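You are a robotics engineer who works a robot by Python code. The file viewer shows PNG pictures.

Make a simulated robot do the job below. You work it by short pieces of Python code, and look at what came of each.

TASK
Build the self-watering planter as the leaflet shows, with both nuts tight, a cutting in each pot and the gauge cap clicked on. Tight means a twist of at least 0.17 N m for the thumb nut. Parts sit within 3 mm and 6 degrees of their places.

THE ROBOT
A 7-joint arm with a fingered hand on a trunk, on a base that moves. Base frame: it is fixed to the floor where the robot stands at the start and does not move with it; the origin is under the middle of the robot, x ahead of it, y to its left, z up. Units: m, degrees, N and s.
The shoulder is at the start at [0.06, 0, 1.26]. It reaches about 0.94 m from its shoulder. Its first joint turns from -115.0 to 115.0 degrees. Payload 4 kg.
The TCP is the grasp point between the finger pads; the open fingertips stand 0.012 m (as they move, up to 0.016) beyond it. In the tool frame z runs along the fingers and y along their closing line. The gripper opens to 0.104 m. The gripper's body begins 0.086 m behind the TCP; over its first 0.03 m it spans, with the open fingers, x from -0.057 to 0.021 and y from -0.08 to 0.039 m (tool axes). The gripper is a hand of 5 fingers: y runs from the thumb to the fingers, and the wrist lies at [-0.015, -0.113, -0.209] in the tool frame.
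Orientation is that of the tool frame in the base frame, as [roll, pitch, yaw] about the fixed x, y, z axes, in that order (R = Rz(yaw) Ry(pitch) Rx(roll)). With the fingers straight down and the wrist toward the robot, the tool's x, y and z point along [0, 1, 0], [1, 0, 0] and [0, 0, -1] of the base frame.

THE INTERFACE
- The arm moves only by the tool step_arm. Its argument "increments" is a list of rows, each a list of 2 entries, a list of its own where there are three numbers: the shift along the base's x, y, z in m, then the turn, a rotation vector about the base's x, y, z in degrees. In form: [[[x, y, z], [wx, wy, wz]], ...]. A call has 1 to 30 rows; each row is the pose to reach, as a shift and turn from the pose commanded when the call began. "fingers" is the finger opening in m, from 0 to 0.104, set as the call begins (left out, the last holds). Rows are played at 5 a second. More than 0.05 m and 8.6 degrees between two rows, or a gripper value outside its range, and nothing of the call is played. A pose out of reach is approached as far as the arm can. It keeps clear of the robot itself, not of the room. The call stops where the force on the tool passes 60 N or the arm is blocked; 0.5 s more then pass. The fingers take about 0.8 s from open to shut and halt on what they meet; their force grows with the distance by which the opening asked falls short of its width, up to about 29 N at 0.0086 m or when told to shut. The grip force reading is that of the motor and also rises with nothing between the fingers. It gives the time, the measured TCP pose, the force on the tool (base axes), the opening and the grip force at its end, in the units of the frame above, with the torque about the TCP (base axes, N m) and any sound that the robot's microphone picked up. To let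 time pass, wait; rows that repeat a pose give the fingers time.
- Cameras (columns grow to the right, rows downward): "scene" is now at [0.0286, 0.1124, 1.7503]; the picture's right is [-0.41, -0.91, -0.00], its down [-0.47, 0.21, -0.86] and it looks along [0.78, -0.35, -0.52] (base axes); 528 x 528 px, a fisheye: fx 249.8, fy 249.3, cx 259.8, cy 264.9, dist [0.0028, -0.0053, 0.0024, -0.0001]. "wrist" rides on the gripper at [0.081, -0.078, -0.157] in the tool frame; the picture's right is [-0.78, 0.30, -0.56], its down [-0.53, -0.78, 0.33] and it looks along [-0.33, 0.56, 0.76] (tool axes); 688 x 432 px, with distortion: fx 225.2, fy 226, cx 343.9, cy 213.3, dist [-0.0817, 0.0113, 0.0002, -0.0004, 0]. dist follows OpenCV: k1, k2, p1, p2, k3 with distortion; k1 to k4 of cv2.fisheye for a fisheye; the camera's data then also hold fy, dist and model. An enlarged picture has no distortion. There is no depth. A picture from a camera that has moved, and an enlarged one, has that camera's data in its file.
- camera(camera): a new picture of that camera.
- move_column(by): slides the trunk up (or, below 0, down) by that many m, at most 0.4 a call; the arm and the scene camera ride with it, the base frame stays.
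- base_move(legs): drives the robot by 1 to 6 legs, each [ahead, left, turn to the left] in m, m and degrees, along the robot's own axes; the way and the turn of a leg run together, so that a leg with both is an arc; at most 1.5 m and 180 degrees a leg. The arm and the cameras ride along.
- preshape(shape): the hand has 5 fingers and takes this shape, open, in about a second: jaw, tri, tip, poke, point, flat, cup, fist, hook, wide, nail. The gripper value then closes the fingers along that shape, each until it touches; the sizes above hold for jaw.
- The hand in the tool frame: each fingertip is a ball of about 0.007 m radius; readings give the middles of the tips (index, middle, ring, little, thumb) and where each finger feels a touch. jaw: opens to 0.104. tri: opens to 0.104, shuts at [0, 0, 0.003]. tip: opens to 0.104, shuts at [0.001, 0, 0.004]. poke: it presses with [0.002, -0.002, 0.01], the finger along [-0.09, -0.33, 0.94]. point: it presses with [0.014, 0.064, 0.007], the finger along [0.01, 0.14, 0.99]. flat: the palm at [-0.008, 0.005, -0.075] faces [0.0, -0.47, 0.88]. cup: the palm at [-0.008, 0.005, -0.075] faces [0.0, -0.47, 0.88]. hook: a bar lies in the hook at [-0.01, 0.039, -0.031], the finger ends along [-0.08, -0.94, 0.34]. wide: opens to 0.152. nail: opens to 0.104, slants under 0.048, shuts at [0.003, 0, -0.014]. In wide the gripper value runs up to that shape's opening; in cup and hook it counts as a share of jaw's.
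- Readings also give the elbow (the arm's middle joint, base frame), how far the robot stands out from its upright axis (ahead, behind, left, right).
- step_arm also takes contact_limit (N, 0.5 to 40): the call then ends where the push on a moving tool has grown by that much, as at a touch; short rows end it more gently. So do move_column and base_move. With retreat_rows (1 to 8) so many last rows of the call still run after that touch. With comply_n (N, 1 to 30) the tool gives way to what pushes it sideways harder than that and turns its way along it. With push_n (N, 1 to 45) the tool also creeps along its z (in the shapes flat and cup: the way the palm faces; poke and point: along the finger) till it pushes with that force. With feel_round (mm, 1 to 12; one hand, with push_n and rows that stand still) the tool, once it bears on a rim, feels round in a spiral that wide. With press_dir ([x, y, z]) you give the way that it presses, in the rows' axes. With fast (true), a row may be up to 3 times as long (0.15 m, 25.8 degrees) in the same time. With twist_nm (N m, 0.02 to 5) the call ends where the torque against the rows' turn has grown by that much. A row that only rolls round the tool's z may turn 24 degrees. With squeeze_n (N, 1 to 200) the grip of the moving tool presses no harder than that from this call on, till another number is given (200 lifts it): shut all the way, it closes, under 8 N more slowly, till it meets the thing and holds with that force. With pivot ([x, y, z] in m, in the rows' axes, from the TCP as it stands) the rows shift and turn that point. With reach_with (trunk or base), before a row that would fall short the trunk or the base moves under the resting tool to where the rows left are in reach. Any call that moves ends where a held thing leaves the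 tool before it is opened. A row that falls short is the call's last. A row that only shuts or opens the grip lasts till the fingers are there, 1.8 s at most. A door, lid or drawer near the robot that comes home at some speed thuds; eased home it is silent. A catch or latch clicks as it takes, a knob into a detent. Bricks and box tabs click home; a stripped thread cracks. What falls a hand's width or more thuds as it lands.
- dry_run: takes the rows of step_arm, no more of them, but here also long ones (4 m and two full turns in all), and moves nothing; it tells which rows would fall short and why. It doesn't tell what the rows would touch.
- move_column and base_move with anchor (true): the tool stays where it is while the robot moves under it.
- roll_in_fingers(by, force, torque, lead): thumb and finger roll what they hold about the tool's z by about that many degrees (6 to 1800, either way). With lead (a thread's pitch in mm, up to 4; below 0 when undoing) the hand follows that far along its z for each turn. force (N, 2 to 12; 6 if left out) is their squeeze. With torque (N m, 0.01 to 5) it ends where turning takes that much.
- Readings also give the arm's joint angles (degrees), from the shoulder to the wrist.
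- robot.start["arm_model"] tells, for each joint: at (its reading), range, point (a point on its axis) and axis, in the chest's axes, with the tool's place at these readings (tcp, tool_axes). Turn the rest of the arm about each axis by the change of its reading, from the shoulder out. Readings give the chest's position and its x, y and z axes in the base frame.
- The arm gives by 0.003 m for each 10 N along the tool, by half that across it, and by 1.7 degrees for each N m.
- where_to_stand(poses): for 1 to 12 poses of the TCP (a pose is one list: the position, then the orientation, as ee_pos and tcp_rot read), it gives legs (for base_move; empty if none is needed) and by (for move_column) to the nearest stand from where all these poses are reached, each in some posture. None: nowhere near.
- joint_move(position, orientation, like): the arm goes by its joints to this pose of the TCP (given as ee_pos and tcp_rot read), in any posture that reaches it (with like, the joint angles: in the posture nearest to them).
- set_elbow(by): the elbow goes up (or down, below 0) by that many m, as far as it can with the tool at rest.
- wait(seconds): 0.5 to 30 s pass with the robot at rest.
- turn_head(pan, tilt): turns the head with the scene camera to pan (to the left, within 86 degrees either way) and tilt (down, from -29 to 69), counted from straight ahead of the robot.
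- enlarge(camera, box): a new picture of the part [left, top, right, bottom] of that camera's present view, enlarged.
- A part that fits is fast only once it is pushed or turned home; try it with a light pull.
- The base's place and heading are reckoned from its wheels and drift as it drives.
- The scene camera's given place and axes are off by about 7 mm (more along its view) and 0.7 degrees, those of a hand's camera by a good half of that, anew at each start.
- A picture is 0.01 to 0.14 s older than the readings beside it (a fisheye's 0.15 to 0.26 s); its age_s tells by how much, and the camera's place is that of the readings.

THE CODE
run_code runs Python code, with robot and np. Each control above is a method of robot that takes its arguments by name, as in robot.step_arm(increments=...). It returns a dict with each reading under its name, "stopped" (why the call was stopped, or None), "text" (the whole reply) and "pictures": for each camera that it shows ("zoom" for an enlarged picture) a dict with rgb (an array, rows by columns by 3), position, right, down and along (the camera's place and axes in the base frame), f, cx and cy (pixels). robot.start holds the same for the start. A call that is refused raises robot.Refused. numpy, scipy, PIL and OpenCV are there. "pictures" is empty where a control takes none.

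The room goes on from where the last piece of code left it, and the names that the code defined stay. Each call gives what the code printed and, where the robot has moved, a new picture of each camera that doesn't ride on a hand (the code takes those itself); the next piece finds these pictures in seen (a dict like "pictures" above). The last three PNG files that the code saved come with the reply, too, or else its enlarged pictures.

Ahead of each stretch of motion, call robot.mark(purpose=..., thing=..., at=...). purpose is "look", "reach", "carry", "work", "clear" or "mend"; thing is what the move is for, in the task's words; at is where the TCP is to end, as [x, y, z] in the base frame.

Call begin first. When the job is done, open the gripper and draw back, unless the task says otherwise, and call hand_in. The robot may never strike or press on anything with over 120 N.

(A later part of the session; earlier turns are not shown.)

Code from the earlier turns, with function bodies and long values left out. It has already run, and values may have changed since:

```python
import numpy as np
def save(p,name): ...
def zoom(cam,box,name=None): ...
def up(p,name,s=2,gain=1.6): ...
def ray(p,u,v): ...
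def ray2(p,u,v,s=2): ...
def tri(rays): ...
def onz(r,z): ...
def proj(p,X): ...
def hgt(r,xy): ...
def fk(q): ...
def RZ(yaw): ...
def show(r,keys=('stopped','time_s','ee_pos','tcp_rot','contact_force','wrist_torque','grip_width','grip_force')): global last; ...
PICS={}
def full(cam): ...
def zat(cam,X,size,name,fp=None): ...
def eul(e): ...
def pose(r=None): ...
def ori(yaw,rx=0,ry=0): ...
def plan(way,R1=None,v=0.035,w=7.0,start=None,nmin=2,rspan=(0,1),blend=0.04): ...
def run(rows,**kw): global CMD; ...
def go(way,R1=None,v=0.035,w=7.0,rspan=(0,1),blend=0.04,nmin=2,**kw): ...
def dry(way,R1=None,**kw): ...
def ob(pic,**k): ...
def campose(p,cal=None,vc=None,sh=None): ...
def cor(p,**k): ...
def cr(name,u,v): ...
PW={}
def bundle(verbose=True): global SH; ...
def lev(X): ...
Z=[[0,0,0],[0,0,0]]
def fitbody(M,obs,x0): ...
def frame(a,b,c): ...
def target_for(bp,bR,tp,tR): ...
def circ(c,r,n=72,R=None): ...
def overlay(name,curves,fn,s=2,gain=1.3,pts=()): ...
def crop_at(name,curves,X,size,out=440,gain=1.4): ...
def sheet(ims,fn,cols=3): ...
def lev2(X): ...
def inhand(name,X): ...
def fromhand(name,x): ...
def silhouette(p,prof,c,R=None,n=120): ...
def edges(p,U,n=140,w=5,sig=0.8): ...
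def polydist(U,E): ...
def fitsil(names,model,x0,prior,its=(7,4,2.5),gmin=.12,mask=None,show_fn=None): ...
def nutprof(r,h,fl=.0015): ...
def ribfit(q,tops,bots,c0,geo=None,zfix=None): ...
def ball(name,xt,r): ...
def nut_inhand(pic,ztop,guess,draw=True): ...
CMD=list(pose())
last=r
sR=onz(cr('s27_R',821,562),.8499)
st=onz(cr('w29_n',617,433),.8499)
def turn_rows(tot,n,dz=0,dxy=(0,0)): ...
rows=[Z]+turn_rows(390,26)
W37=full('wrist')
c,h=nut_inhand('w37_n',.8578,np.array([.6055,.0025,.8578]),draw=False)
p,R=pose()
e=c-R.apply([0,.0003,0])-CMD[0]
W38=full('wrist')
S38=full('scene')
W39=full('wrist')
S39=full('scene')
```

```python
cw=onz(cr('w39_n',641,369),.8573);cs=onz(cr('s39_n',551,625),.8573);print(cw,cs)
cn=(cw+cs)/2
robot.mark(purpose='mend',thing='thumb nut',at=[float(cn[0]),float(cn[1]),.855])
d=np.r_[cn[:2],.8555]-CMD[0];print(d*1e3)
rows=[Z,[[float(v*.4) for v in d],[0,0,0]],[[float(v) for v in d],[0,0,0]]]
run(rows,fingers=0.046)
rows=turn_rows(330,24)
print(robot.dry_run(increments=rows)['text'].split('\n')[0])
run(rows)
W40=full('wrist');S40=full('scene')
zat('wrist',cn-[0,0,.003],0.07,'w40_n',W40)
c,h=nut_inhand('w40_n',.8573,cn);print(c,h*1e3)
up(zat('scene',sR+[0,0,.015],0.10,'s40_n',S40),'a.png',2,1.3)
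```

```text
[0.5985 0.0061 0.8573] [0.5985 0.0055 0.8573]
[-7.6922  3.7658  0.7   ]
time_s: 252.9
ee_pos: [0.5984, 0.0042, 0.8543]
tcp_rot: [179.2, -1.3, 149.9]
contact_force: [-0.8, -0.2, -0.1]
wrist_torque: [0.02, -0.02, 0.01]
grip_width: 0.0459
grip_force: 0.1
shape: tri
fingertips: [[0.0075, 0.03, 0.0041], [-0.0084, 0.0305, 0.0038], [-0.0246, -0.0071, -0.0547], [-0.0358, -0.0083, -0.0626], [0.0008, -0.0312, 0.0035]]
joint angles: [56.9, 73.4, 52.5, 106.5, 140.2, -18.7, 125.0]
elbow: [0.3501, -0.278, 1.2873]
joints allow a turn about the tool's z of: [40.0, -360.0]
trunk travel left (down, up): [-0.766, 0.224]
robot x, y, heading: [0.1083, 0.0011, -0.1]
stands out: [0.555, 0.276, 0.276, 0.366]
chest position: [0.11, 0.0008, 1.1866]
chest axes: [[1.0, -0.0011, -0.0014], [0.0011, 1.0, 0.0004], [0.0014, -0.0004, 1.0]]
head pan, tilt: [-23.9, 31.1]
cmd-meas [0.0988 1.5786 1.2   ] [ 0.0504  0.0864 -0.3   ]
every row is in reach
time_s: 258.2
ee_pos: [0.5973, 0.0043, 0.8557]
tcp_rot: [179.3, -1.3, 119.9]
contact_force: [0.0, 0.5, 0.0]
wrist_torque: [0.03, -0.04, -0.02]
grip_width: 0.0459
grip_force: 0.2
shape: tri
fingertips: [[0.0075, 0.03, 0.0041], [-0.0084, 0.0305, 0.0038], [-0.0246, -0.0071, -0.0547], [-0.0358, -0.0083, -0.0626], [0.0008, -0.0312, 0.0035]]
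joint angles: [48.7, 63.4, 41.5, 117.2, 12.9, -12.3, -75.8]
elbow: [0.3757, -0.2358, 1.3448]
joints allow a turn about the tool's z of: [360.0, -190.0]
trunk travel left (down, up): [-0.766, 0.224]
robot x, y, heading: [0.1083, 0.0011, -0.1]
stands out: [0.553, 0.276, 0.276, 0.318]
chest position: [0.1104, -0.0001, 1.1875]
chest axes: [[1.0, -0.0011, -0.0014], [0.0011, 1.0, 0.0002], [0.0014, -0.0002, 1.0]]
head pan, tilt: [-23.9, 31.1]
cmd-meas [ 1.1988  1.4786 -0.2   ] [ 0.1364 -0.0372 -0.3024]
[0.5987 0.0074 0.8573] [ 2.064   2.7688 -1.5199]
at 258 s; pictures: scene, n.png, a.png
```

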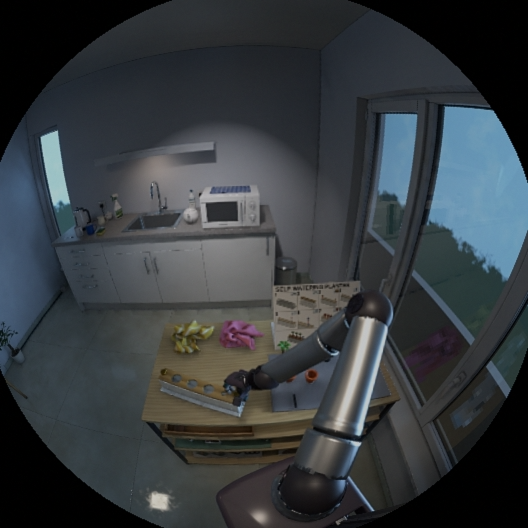

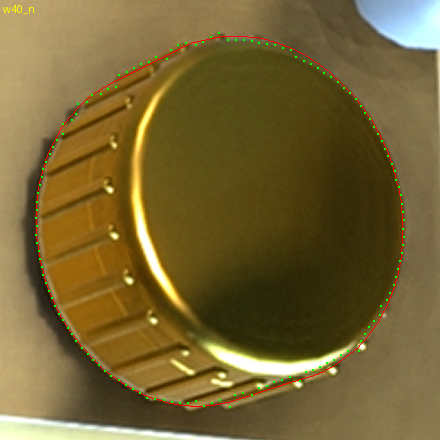

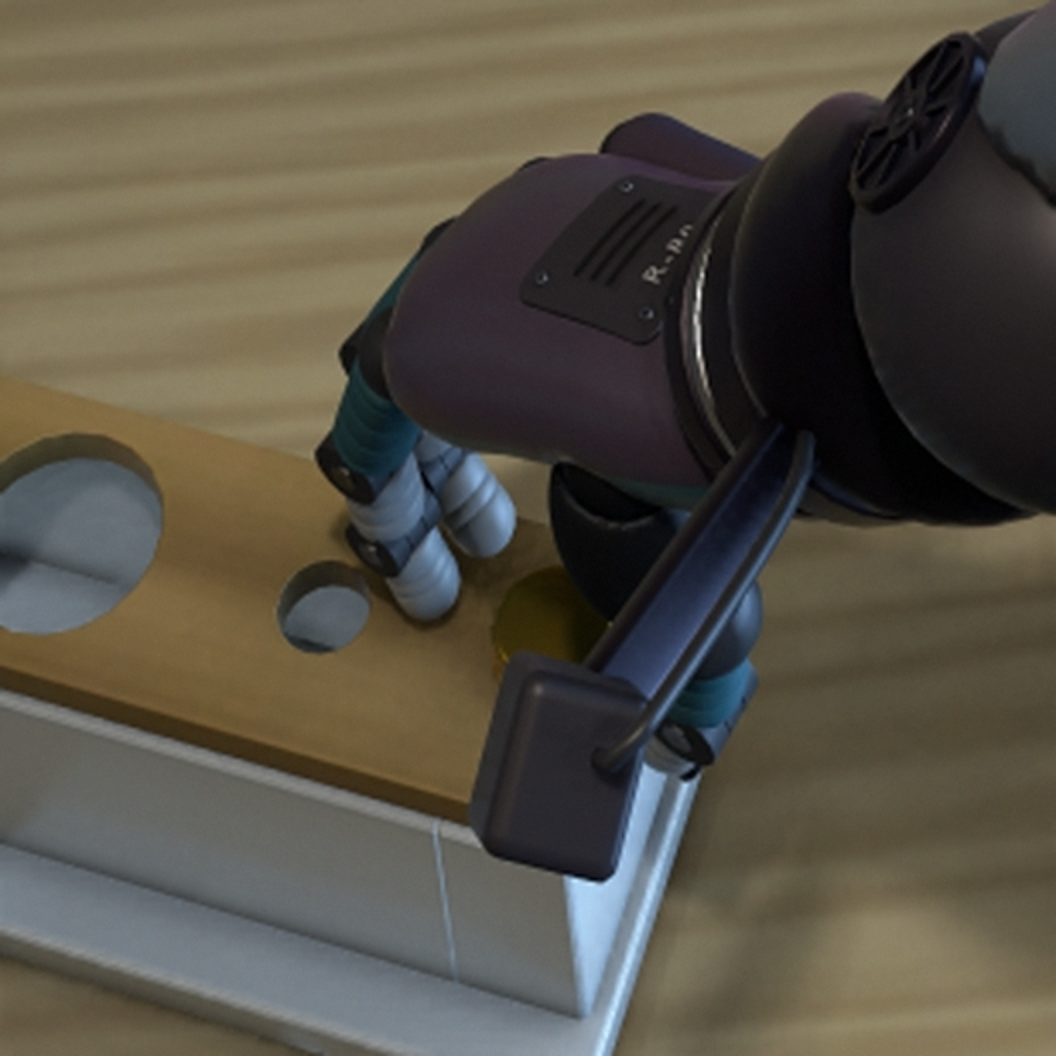

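```python
R=pose()[1];v=R.apply([.0024,.0003,0]);d=[[float(v[0]),float(v[1]),-.0003],[0,0,0]]
robot.mark(purpose='work',thing='thumb nut',at=[.598,.008,.855])
run([d]*7,fingers=0.0,squeeze_n=28)
W41=full('wrist');zat('wrist',cn-[0,0,.003],0.07,'w41_n',W41)
c,h=nut_inhand('w41_n',.8573,c,draw=False);print(c,h*1e3)
r=run([[[0,0,0],[0,0,-1.5*k]] for k in range(1,13)],twist_nm=0.23)
W42=full('wrist');zat('wrist',cn-[0,0,.003],0.07,'w42_n',W42);up(PICS['w42_n'],'b.png',2,1.4)
```

```text
time_s: 260.1
ee_pos: [0.5957, 0.0085, 0.854]
tcp_rot: [179.2, -1.5, 119.8]
contact_force: [-1.7, 0.6, -0.2]
mean force: [0.09, 0.36, -0.02]
wrist_torque: [0.0, -0.05, -0.07]
grip_width: 0.0123
grip_force: 28.4
shape: tri
fingertips: [[0.0114, 0.0101, 0.0038], [-0.0084, 0.0144, 0.0033], [-0.025, -0.0068, -0.0614], [-0.0363, -0.0079, -0.0671], [0.0013, -0.0165, 0.0016]]
touch: [[0.0075, 0.0082, 0.0029], [-0.0068, 0.0113, 0.0029], -, -, [0.0, -0.0123, 0.002]]
joint angles: [48.6, 63.7, 41.7, 117.5, 12.8, -13.0, -75.7]
elbow: [0.3749, -0.2352, 1.3431]
joints allow a turn about the tool's z of: [360.0, -190.0]
trunk travel left (down, up): [-0.766, 0.224]
robot x, y, heading: [0.1082, 0.0011, -0.1]
stands out: [0.542, 0.276, 0.276, 0.319]
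chest position: [0.1104, -0.0, 1.1874]
chest axes: [[1.0, -0.0011, -0.0014], [0.0011, 1.0, 0.0001], [0.0014, -0.0001, 1.0]]
head pan, tilt: [-23.9, 31.1]
cmd-meas [ 1.8628 -0.4919  1.2   ] [-0.0869 -0.0495 -0.2   ]
[0.5977 0.0066 0.8573] [-2.5481  0.8622 -3.3561]
time_s: 263.6
ee_pos: [0.6018, 0.0069, 0.8562]
tcp_rot: [178.9, -1.2, 104.4]
contact_force: [3.4, 1.3, 0.2]
wrist_torque: [0.02, 0.01, -0.01]
grip_width: 0.0005
grip_force: 27.4
shape: tri
fingertips: [[0.008, 0.001, 0.0028], [-0.01, 0.0014, 0.0005], [-0.0253, -0.0048, -0.0663], [-0.0369, -0.0064, -0.0716], [0.0, 0.0078, -0.0048]]
joint angles: [46.2, 63.6, 42.8, 120.8, 21.2, -27.1, -69.1]
elbow: [0.3842, -0.2272, 1.3404]
joints allow a turn about the tool's z of: [360.0, -210.0]
trunk travel left (down, up): [-0.766, 0.224]
robot x, y, heading: [0.1083, 0.0011, -0.1]
stands out: [0.54, 0.276, 0.276, 0.309]
chest position: [0.1118, 0.0, 1.1851]
chest axes: [[1.0, -0.0011, -0.0018], [0.0011, 1.0, -0.0001], [0.0018, 0.0001, 1.0]]
head pan, tilt: [-23.9, 31.1]
stopped in row 11: the held thing left the tool; the commanded pose is now the measured one
cmd-meas [0. 0. 0.] [0. 0. 0.]
at 264 s; pictures: scene, b.png
```

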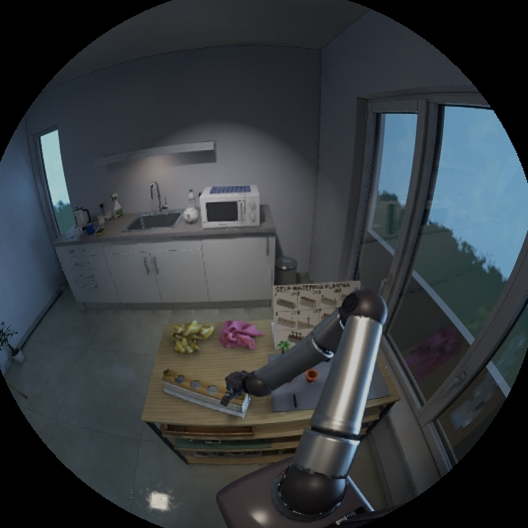

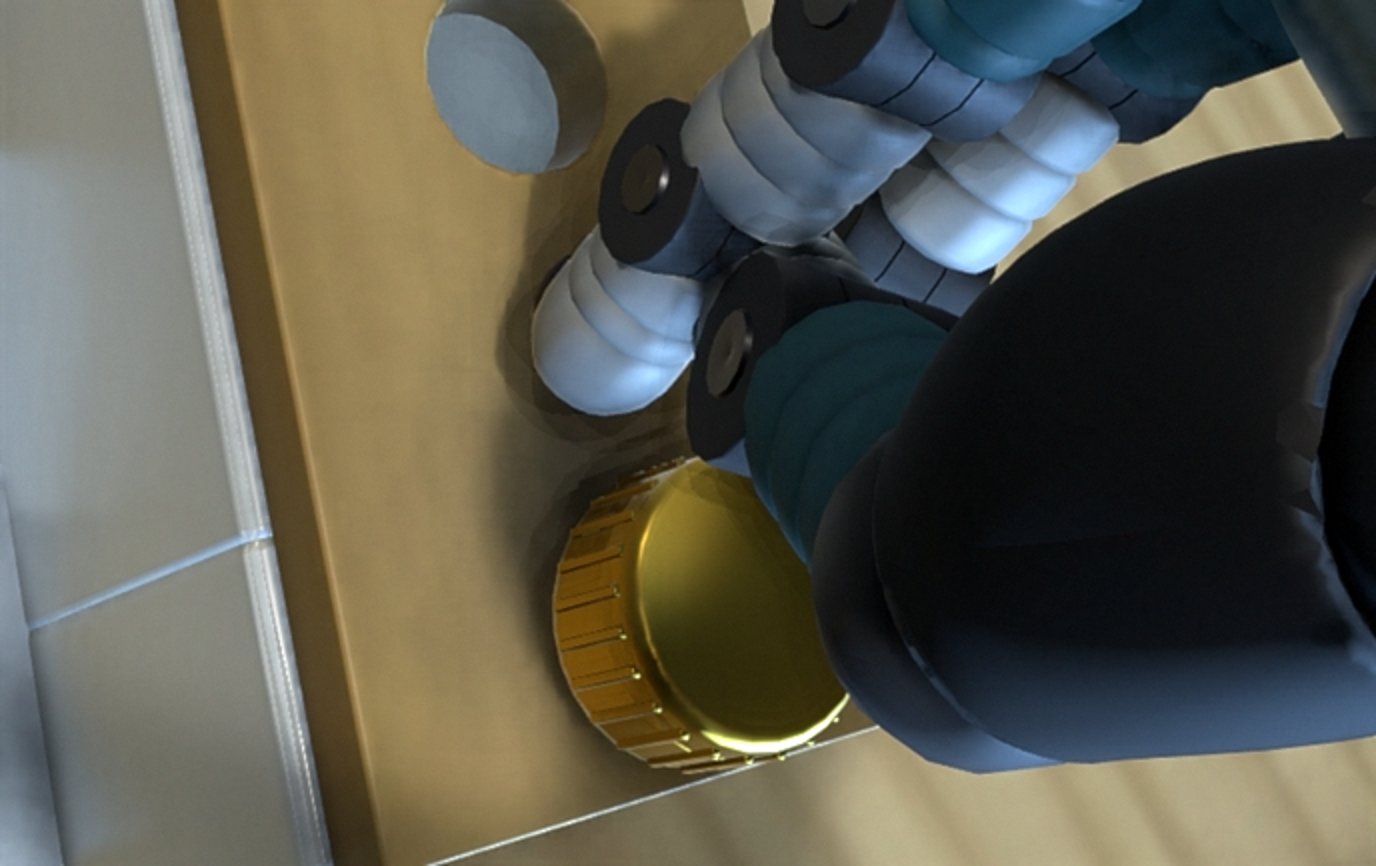

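```python
cn=onz(cr('w42_n',752,605),.8573);print(cn,inhand('w42_n',cn)*1e3)
robot.mark(purpose='mend',thing='thumb nut',at=[float(cn[0]),float(cn[1]),.882])
p=CMD[0];R4=ori(66,-3.0,0);print(R4.apply([0,1,0]))
go([p+[.002,.002,.022]],v=.010)
go([np.r_[cn[:2],.885]],R4,v=.012,fingers=0.042)
W43=full('wrist');zat('wrist',cn-[0,0,.003],0.09,'w43_n',W43);up(PICS['w43_n'],'b.png',2,1.4)
c,h=nut_inhand('w43_n',.8573,cn,draw=False);print(c,h*1e3)
up(W43,'a.png',2,1.2)
```

```text
[ 0.5886 -0.0065  0.8573] [ -9.7044 -16.1388  -1.6136]
[ 0.9123 -0.4062  0.0523]
time_s: 265.7
ee_pos: [0.6024, 0.0092, 0.8783]
tcp_rot: [179.1, -1.2, 104.6]
contact_force: [-0.1, -0.1, -0.3]
wrist_torque: [-0.01, -0.01, 0.0]
grip_width: 0.0001
grip_force: 27.6
shape: tri
fingertips: [[0.0085, -0.0001, 0.0025], [-0.0104, -0.0052, -0.0014], [-0.0253, -0.0048, -0.0663], [-0.0369, -0.0064, -0.0716], [0.0006, 0.0083, -0.004]]
joint angles: [45.6, 59.0, 43.2, 121.8, 24.1, -24.6, -68.4]
elbow: [0.3792, -0.2138, 1.3687]
joints allow a turn about the tool's z of: [360.0, -210.0]
trunk travel left (down, up): [-0.766, 0.224]
robot x, y, heading: [0.1083, 0.0011, -0.1]
stands out: [0.538, 0.276, 0.276, 0.296]
chest position: [0.1113, -0.0001, 1.1851]
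chest axes: [[1.0, -0.001, -0.0014], [0.001, 1.0, 0.0], [0.0014, 0.0, 1.0]]
head pan, tilt: [-23.9, 31.1]
cmd-meas [ 1.4 -0.3 -0.1] [ 0.0501 -0.1936 -0.2042]
time_s: 267.6
ee_pos: [0.5869, -0.0053, 0.8843]
tcp_rot: [177.0, -0.1, 66.3]
contact_force: [-0.7, 0.4, 1.1]
wrist_torque: [-0.01, -0.03, 0.02]
grip_width: 0.0428
grip_force: 0.0
shape: tri
fingertips: [[0.009, 0.0284, 0.0043], [-0.0091, 0.0283, 0.0042], [-0.0247, -0.0065, -0.0553], [-0.036, -0.0085, -0.0629], [-0.0005, -0.0289, 0.0024]]
joint angles: [38.1, 60.8, 47.4, 127.0, 45.1, -58.8, -47.7]
elbow: [0.4127, -0.1908, 1.3557]
joints allow a turn about the tool's z of: [320.0, -250.0]
trunk travel left (down, up): [-0.766, 0.224]
robot x, y, heading: [0.1083, 0.0011, -0.1]
stands out: [0.533, 0.276, 0.276, 0.276]
chest position: [0.111, -0.0002, 1.1853]
chest axes: [[1.0, -0.0011, -0.0014], [0.0011, 1.0, -0.0001], [0.0014, 0.0001, 1.0]]
head pan, tilt: [-23.9, 31.1]
cmd-meas [ 1.6608 -1.2444  0.7   ] [-0.0915  0.0404 -0.3   ]
[ 0.5894 -0.0065  0.8573] [-0.1395  1.3064 27.1053]
at 268 s; pictures: scene, b.png, a.png
```

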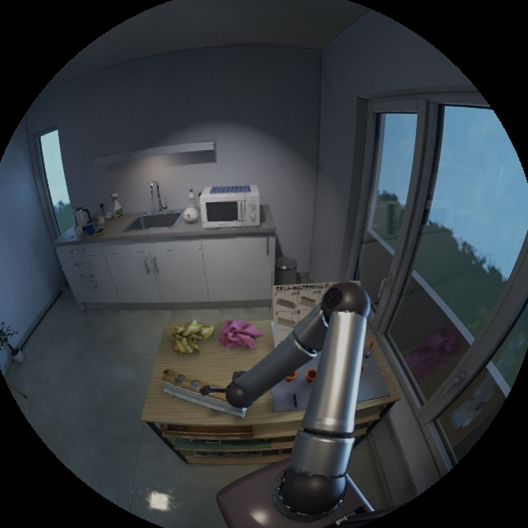

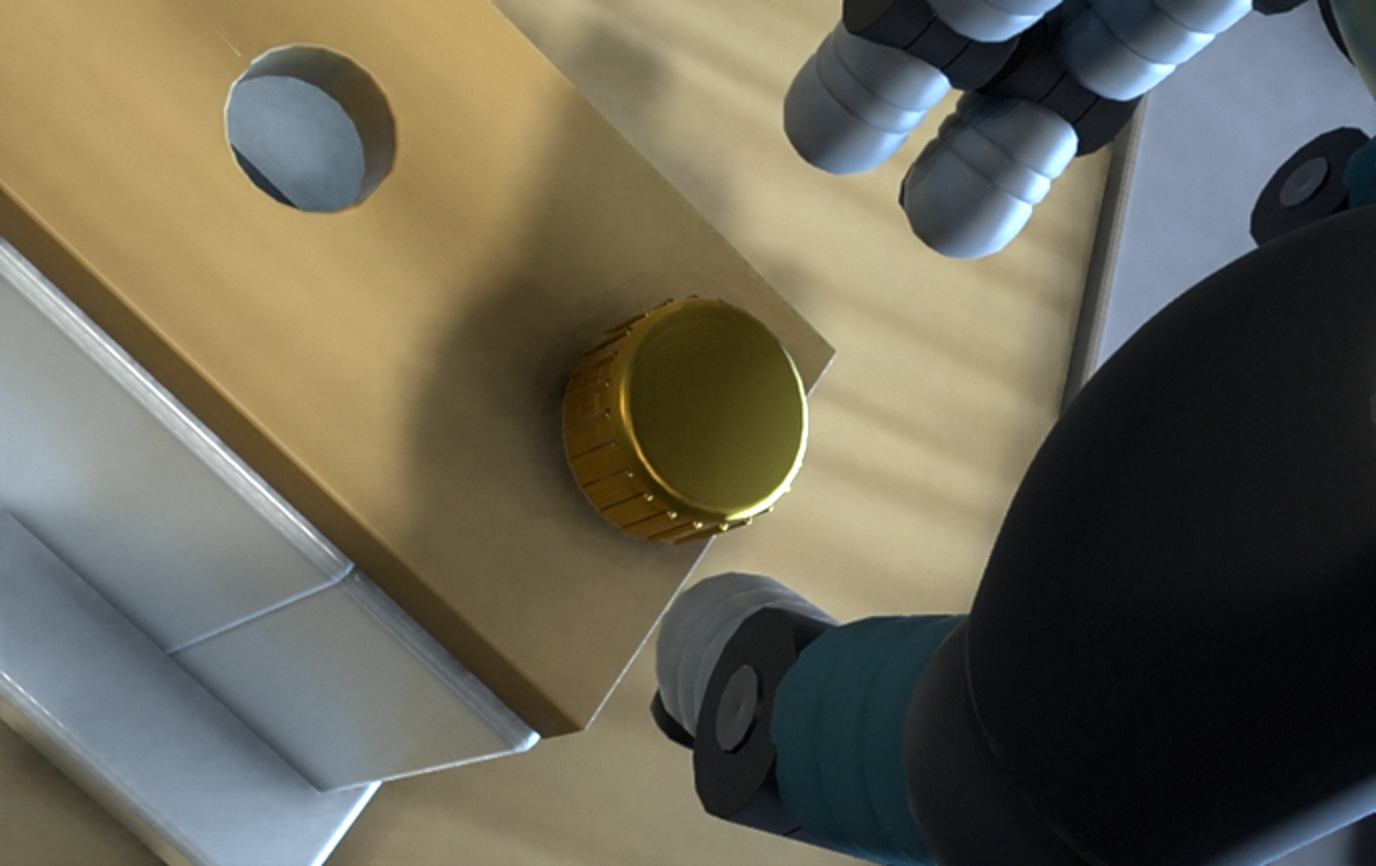

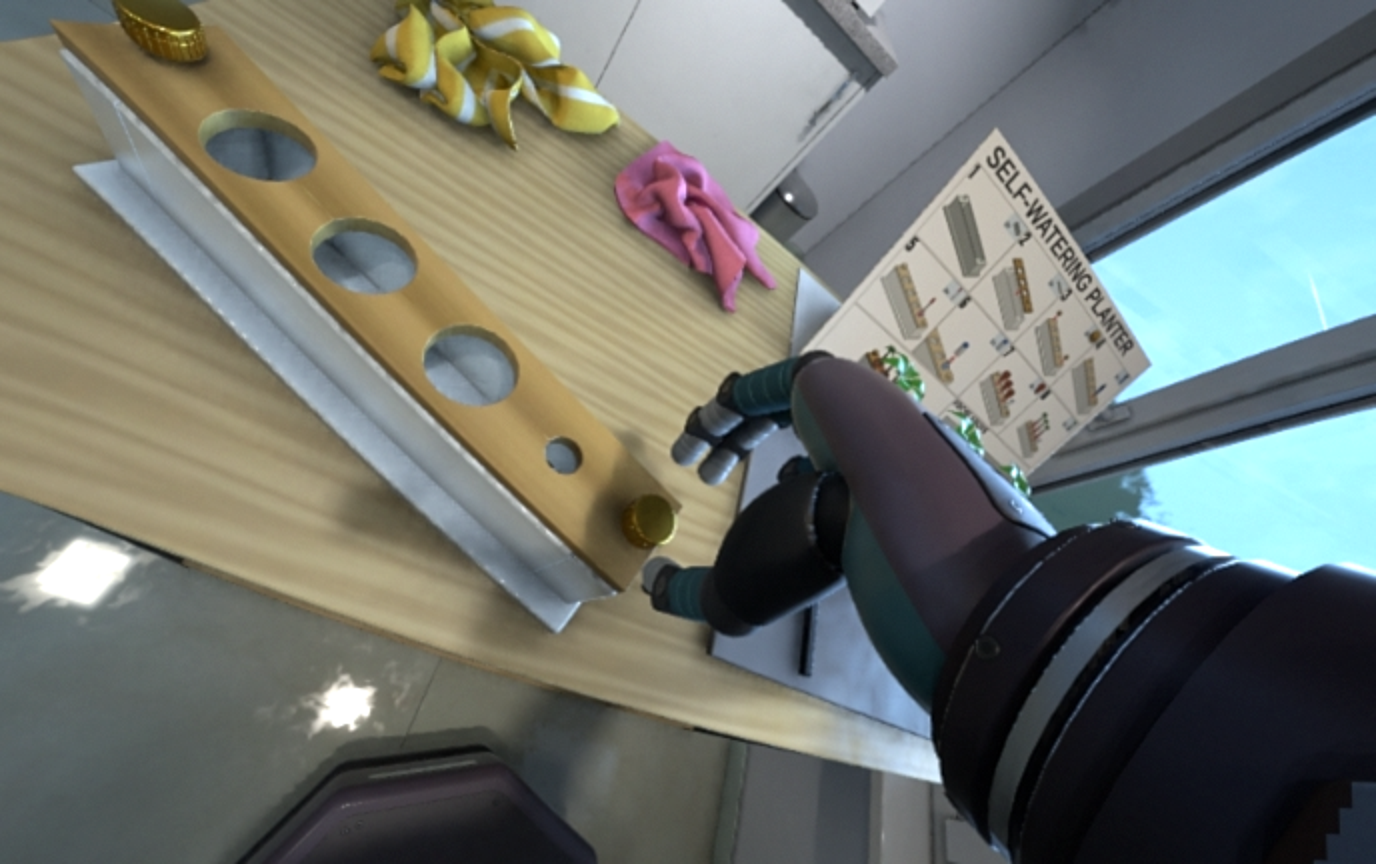

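```python
robot.mark(purpose='work',thing='thumb nut',at=[.589,-.0065,.854])
rows=plan([[.5892,-.0066,.8542]],v=.010);rows+=[rows[-1]]
run(rows)
W44=full('wrist');zat('wrist',c-[0,0,.003],0.07,'w44_n',W44)
c,h=nut_inhand('w44_n',.8573,c,draw=False);print(c,h*1e3)
```

```text
time_s: 268.9
ee_pos: [0.5868, -0.006, 0.8545]
tcp_rot: [177.1, -0.1, 66.3]
contact_force: [0.0, 0.7, 4.4]
wrist_torque: [0.04, 0.11, 0.02]
grip_width: 0.0432
grip_force: 0.0
shape: tri
fingertips: [[0.009, 0.0284, 0.0043], [-0.0091, 0.0283, 0.0042], [-0.0247, -0.0065, -0.0553], [-0.036, -0.0085, -0.0629], [-0.0005, -0.0289, 0.0024]]
touch: [-, -, -, -, [-0.0033, -0.0316, 0.0111]]
joint angles: [36.8, 66.4, 44.5, 124.8, 40.3, -60.6, -45.9]
elbow: [0.425, -0.1948, 1.3249]
joints allow a turn about the tool's z of: [320.0, -250.0]
trunk travel left (down, up): [-0.766, 0.224]
robot x, y, heading: [0.1083, 0.0011, -0.1]
stands out: [0.534, 0.276, 0.276, 0.276]
chest position: [0.1111, 0.0006, 1.1863]
chest axes: [[1.0, -0.001, -0.0012], [0.001, 1.0, -0.0001], [0.0012, 0.0001, 1.0]]
head pan, tilt: [-23.9, 31.1]
cmd-meas [ 2.4 -0.6 -0.3] [-0.1319 -0.051  -0.3001]
[ 0.5892 -0.0054  0.8573] [ 1.4833  2.0749 -2.6959]
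at 269 s; pictures: scene, 316_zoom.png
```

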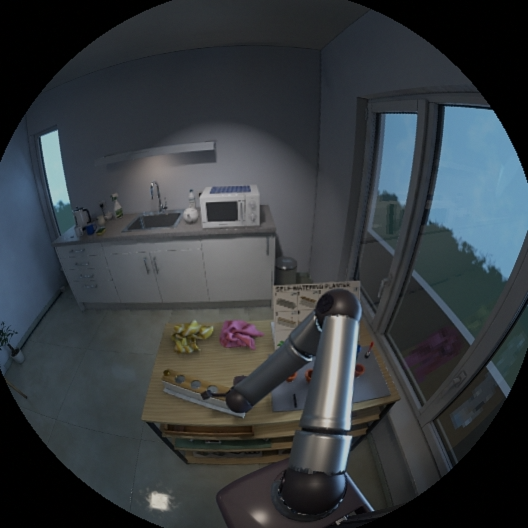

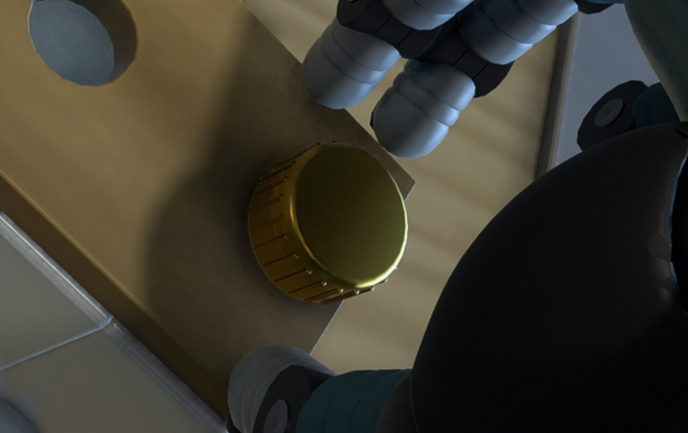

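```python
R=pose()[1];v=R.apply([.0008,0,0]);d=[[float(v[0]),float(v[1]),.001],[0,0,0]]
run([d]*6,fingers=0.0,squeeze_n=12)
W45=full('wrist');zat('wrist',c-[0,0,.003],0.07,'w45_n',W45)
c,h=nut_inhand('w45_n',.8573,c,draw=False);print(c,h*1e3);up(PICS['w45_n'],'b.png',2,1.4)
```

```text
time_s: 270.7
ee_pos: [0.5888, -0.0051, 0.8548]
tcp_rot: [177.0, 0.0, 66.3]
contact_force: [1.5, -0.6, 0.0]
mean force: [0.29, 0.01, 3.08]
wrist_torque: [0.01, -0.02, 0.03]
grip_width: 0.0182
grip_force: 12.1
shape: tri
fingertips: [[0.0089, 0.0145, 0.004], [-0.0076, 0.0165, 0.0031], [-0.0251, -0.007, -0.0596], [-0.0356, -0.0078, -0.0659], [0.0, -0.0162, 0.002]]
touch: [[0.0065, 0.0106, 0.0032], [-0.0072, 0.0113, 0.0026], -, -, [0.0005, -0.0121, 0.0036]]
joint angles: [36.6, 66.3, 44.6, 124.7, 40.3, -60.7, -45.8]
elbow: [0.4291, -0.1935, 1.3235]
joints allow a turn about the tool's z of: [320.0, -250.0]
trunk travel left (down, up): [-0.766, 0.224]
robot x, y, heading: [0.1083, 0.0011, -0.1]
stands out: [0.528, 0.276, 0.276, 0.276]
chest position: [0.1116, 0.0007, 1.1861]
chest axes: [[1.0, -0.001, -0.0016], [0.001, 1.0, -0.0001], [0.0016, 0.0001, 1.0]]
head pan, tilt: [-23.9, 31.1]
cmd-meas [ 0.7216 -0.7675  0.4   ] [-0.  -0.  -0.3]
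[ 0.5884 -0.0068  0.8573] [-1.725   0.429  -2.4809]
at 271 s; pictures: scene, b.png
```

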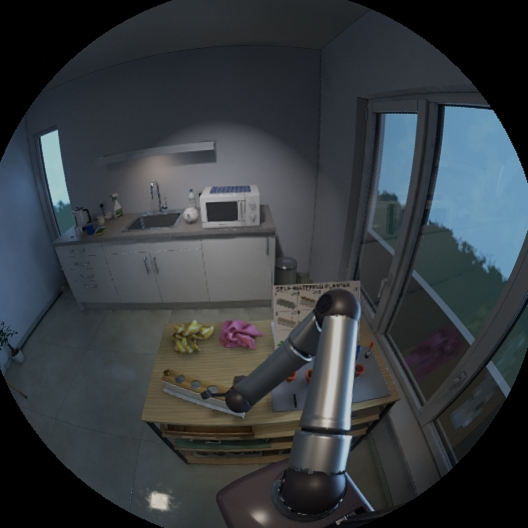

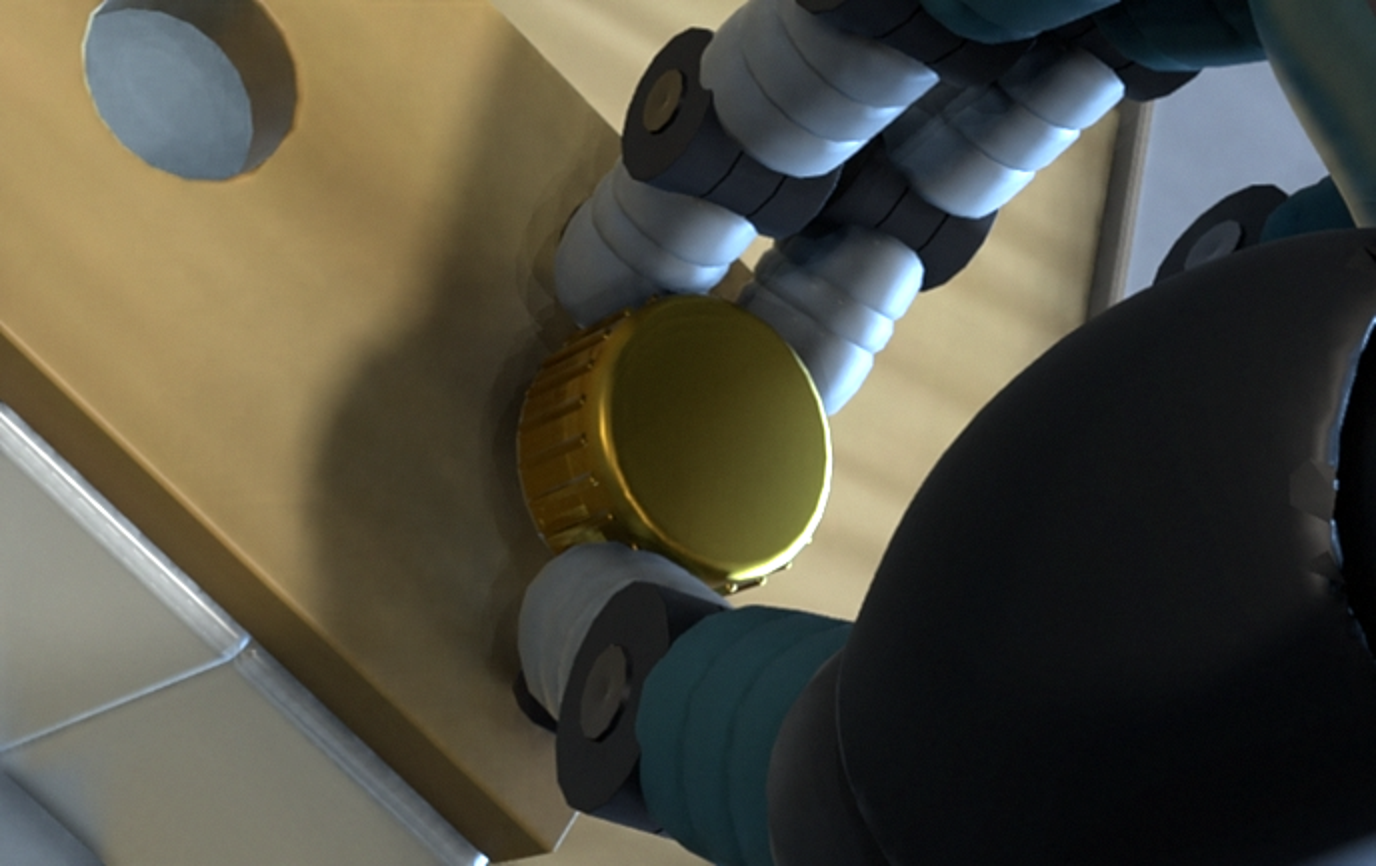

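```python
def brief(r): 
    f=r['fingertips'];print('T',r['wrist_torque'],'F',r['contact_force'],r.get('mean force'),'grip',r['grip_force'],'I/M/T',f[0],f[1],f[4],'touch',r.get('touch'),'yaw',r['tcp_rot'][2],r['ee_pos'],r['stopped'])
import io,contextlib
def quiet(f,*a,**k):
    with contextlib.redirect_stdout(io.StringIO()): r=f(*a,**k)
    brief(r);return r
R=pose()[1];v=R.apply([-.0005,0,0])
rows=[[[float(v[0]),float(v[1]),.0004],[0,0,a]] for a in(0,0,-1.2,-2.4,-3.6,-4.8,-6)]
r=quiet(run,rows,fingers=0.0,squeeze_n=22,twist_nm=0.23)
```

```text
T [0.04, -0.08, 0.04] F [6.5, 1.1, 0.0] None grip 22.4 I/M/T [0.0086, 0.0139, 0.0043] [-0.0087, 0.015, 0.003] [0.0, -0.0162, 0.002] touch [[0.0073, 0.0106, 0.0037], [-0.0055, 0.0107, 0.0036], None, None, [-0.0011, -0.0118, 0.0023]] yaw 60.4 [0.5885, -0.005, 0.8549] None
at 273 s; pictures: scene
```

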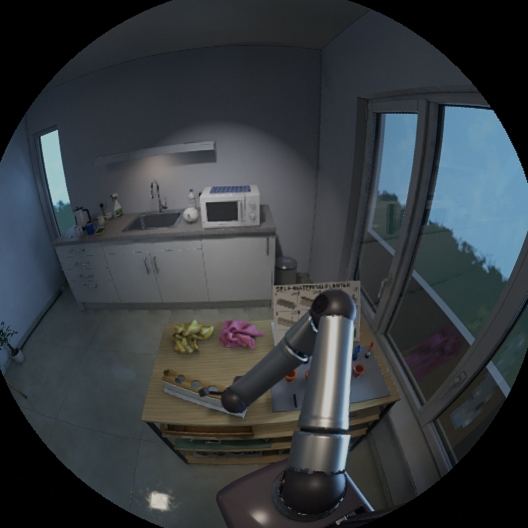

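```python
for it in range(6):
    F=np.array(last['contact_force']);tz=last['wrist_torque'][2]
    f=last['fingertips'];dl=f[0][1]-f[1][1]
    if tz>0.215 or abs(dl)>.004 or last['grip_width']<.008: break
    s=np.clip(F[:2]/8000,-.001,.001)
    rows=[[[float(s[0]),float(s[1]),0],[0,0,a]] for a in(-1.5,-3,-4.5,-6)]
    r=quiet(run,rows,twist_nm=float(max(.06,.25-tz)))
    if r['stopped']: break
W46=full('wrist');zat('wrist',c-[0,0,.003],0.07,'w46_n',W46);up(PICS['w46_n'],'b.png',2,1.4)
```

```text
T [0.01, -0.03, 0.11] F [4.5, 2.0, 0.3] None grip 22.1 I/M/T [0.0086, 0.0139, 0.0043] [-0.0087, 0.015, 0.003] [-0.0016, -0.0165, 0.0018] touch [[0.0061, 0.0099, 0.0037], [-0.0069, 0.0102, 0.0029], None, None, [-0.0022, -0.0119, 0.002]] yaw 54.4 [0.589, -0.0046, 0.8547] None
T [0.06, -0.01, 0.13] F [1.7, 1.6, 0.6] None grip 22.0 I/M/T [0.0081, 0.0129, 0.004] [-0.0087, 0.015, 0.003] [-0.0032, -0.017, 0.0021] touch [[0.0066, 0.0105, 0.0037], [-0.0069, 0.0109, 0.0019], None, None, [-0.0029, -0.0125, 0.0025]] yaw 48.6 [0.5891, -0.0047, 0.8551] None
T [0.06, -0.02, 0.24] F [1.7, 0.9, -0.4] None grip 22.3 I/M/T [0.0081, 0.0129, 0.004] [-0.0087, 0.015, 0.003] [-0.0051, -0.0158, 0.002] touch [[0.0057, 0.0106, 0.004], [-0.0071, 0.0108, 0.0024], None, None, [-0.0025, -0.0132, 0.0027]] yaw 42.5 [0.5891, -0.0048, 0.8551] None
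at 276 s; pictures: scene, b.png
```

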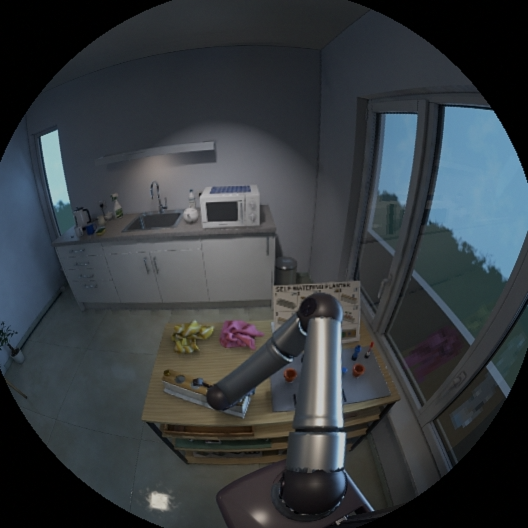

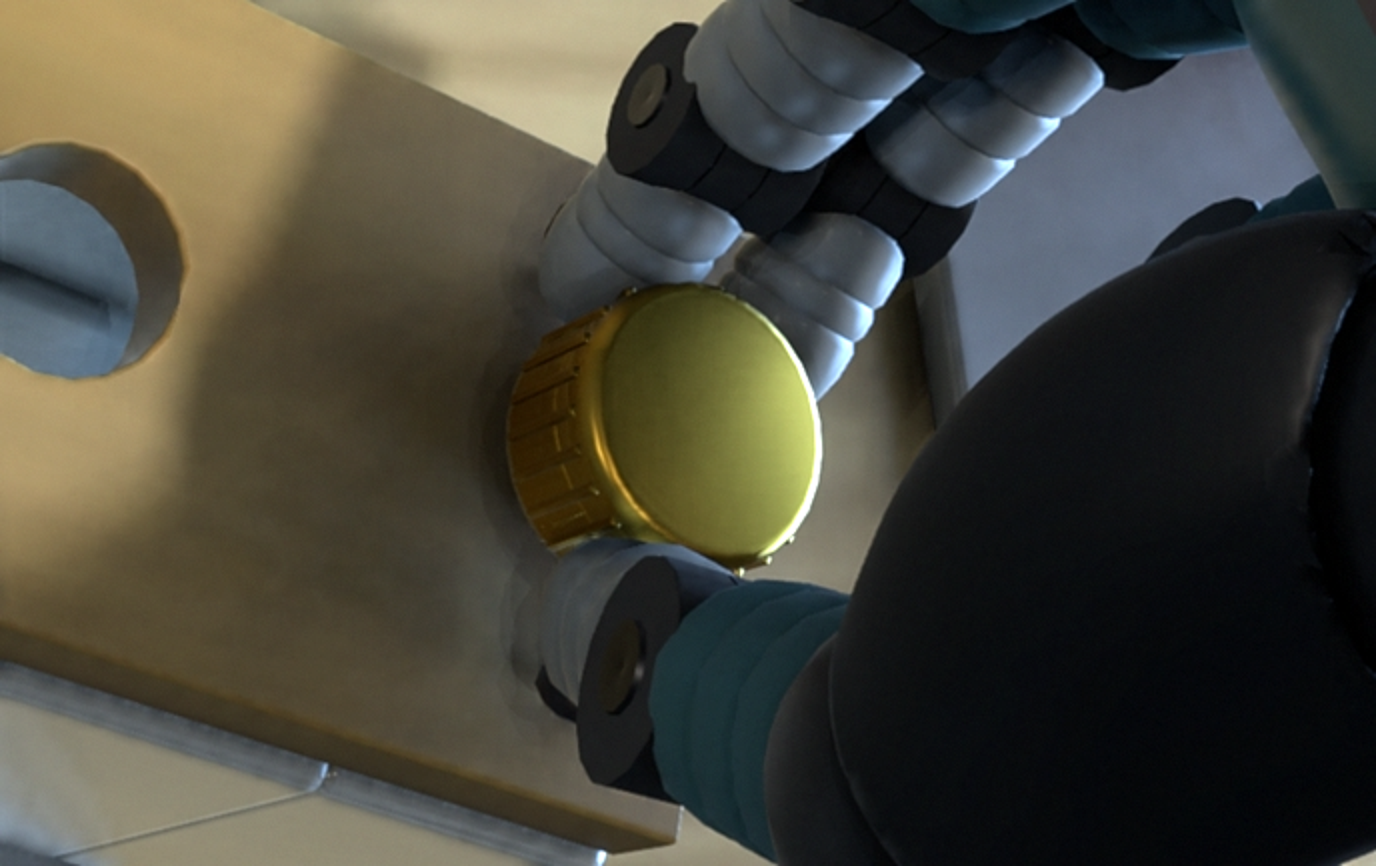

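```python
for i in range(3):
    r=robot.wait(seconds=0.5);brief(r)
last=r
```

```text
T [0.04, -0.03, 0.23] F [2.4, 0.5, -0.2] [1.93, 1.07, -0.11] grip 22.3 I/M/T [0.0081, 0.0129, 0.004] [-0.0087, 0.015, 0.003] [-0.0028, -0.0173, 0.0018] touch [[0.0062, 0.0099, 0.0042], [-0.0067, 0.0113, 0.0032], None, None, [-0.0025, -0.0135, 0.0036]] yaw 42.5 [0.589, -0.0049, 0.8551] None
T [0.02, -0.02, 0.22] F [1.8, 1.2, 0.0] [1.65, 0.81, -0.13] grip 21.6 I/M/T [0.0081, 0.0129, 0.004] [-0.0087, 0.015, 0.003] [-0.0021, -0.0179, 0.0016] touch [[0.0058, 0.0096, 0.0042], [-0.0078, 0.0117, 0.0031], None, None, [-0.0017, -0.0124, 0.003]] yaw 42.6 [0.5891, -0.0048, 0.8551] None
T [0.02, 0.04, 0.22] F [2.5, 0.6, -0.3] [2.09, 0.64, 0.38] grip 22.3 I/M/T [0.0081, 0.0129, 0.004] [-0.0087, 0.015, 0.003] [-0.0021, -0.0179, 0.0016] touch [[0.0064, 0.0097, 0.0046], [-0.0067, 0.0104, 0.0023], None, None, [-0.001, -0.013, 0.0028]] yaw 42.6 [0.5891, -0.0048, 0.8551] None
at 278 s; pictures: scene
```

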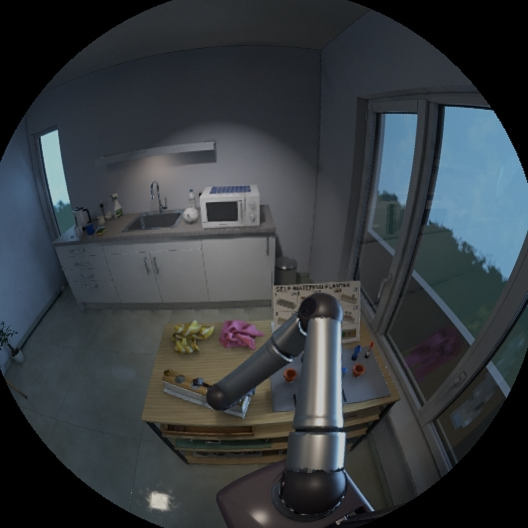

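```python
robot.mark(purpose='clear',thing='thumb nut',at=[.589,-.005,.90])
quiet(run,[[[0,0,.0005],[0,0,0]],[[0,0,.002],[0,0,0]]],fingers=0.046)
tb=np.r_[PW['tube'][:2],.812];fl=np.array([.565,-.611,.818]);cp=np.r_[PW['cap'][:2],.79]
ims=[crop_at('w4_tube',[],tb,.11,out=660),crop_at('w4_float',[],fl,.125,out=660),crop_at('s5_c',[],tb,.11,out=660),crop_at('s5_c',[],fl,.125,out=660)]
QT=[i.q for i in ims];sheet(ims,'a.png',2)
ims=[crop_at('w2_e',[],cp,.07,out=660),crop_at('w4_cap',[],cp,.07,out=660)];QK=[i.q for i in ims];sheet(ims,'b.png',2)
```

```text
T [0.03, 0.05, 0.0] F [-0.4, -0.2, 0.0] None grip 0.0 I/M/T [0.0084, 0.031, 0.0036] [-0.0089, 0.0305, 0.0035] [0.0, -0.0319, 0.0031] touch None yaw 42.0 [0.5884, -0.0062, 0.8566] None
at 280 s; pictures: scene, a.png, b.png
```

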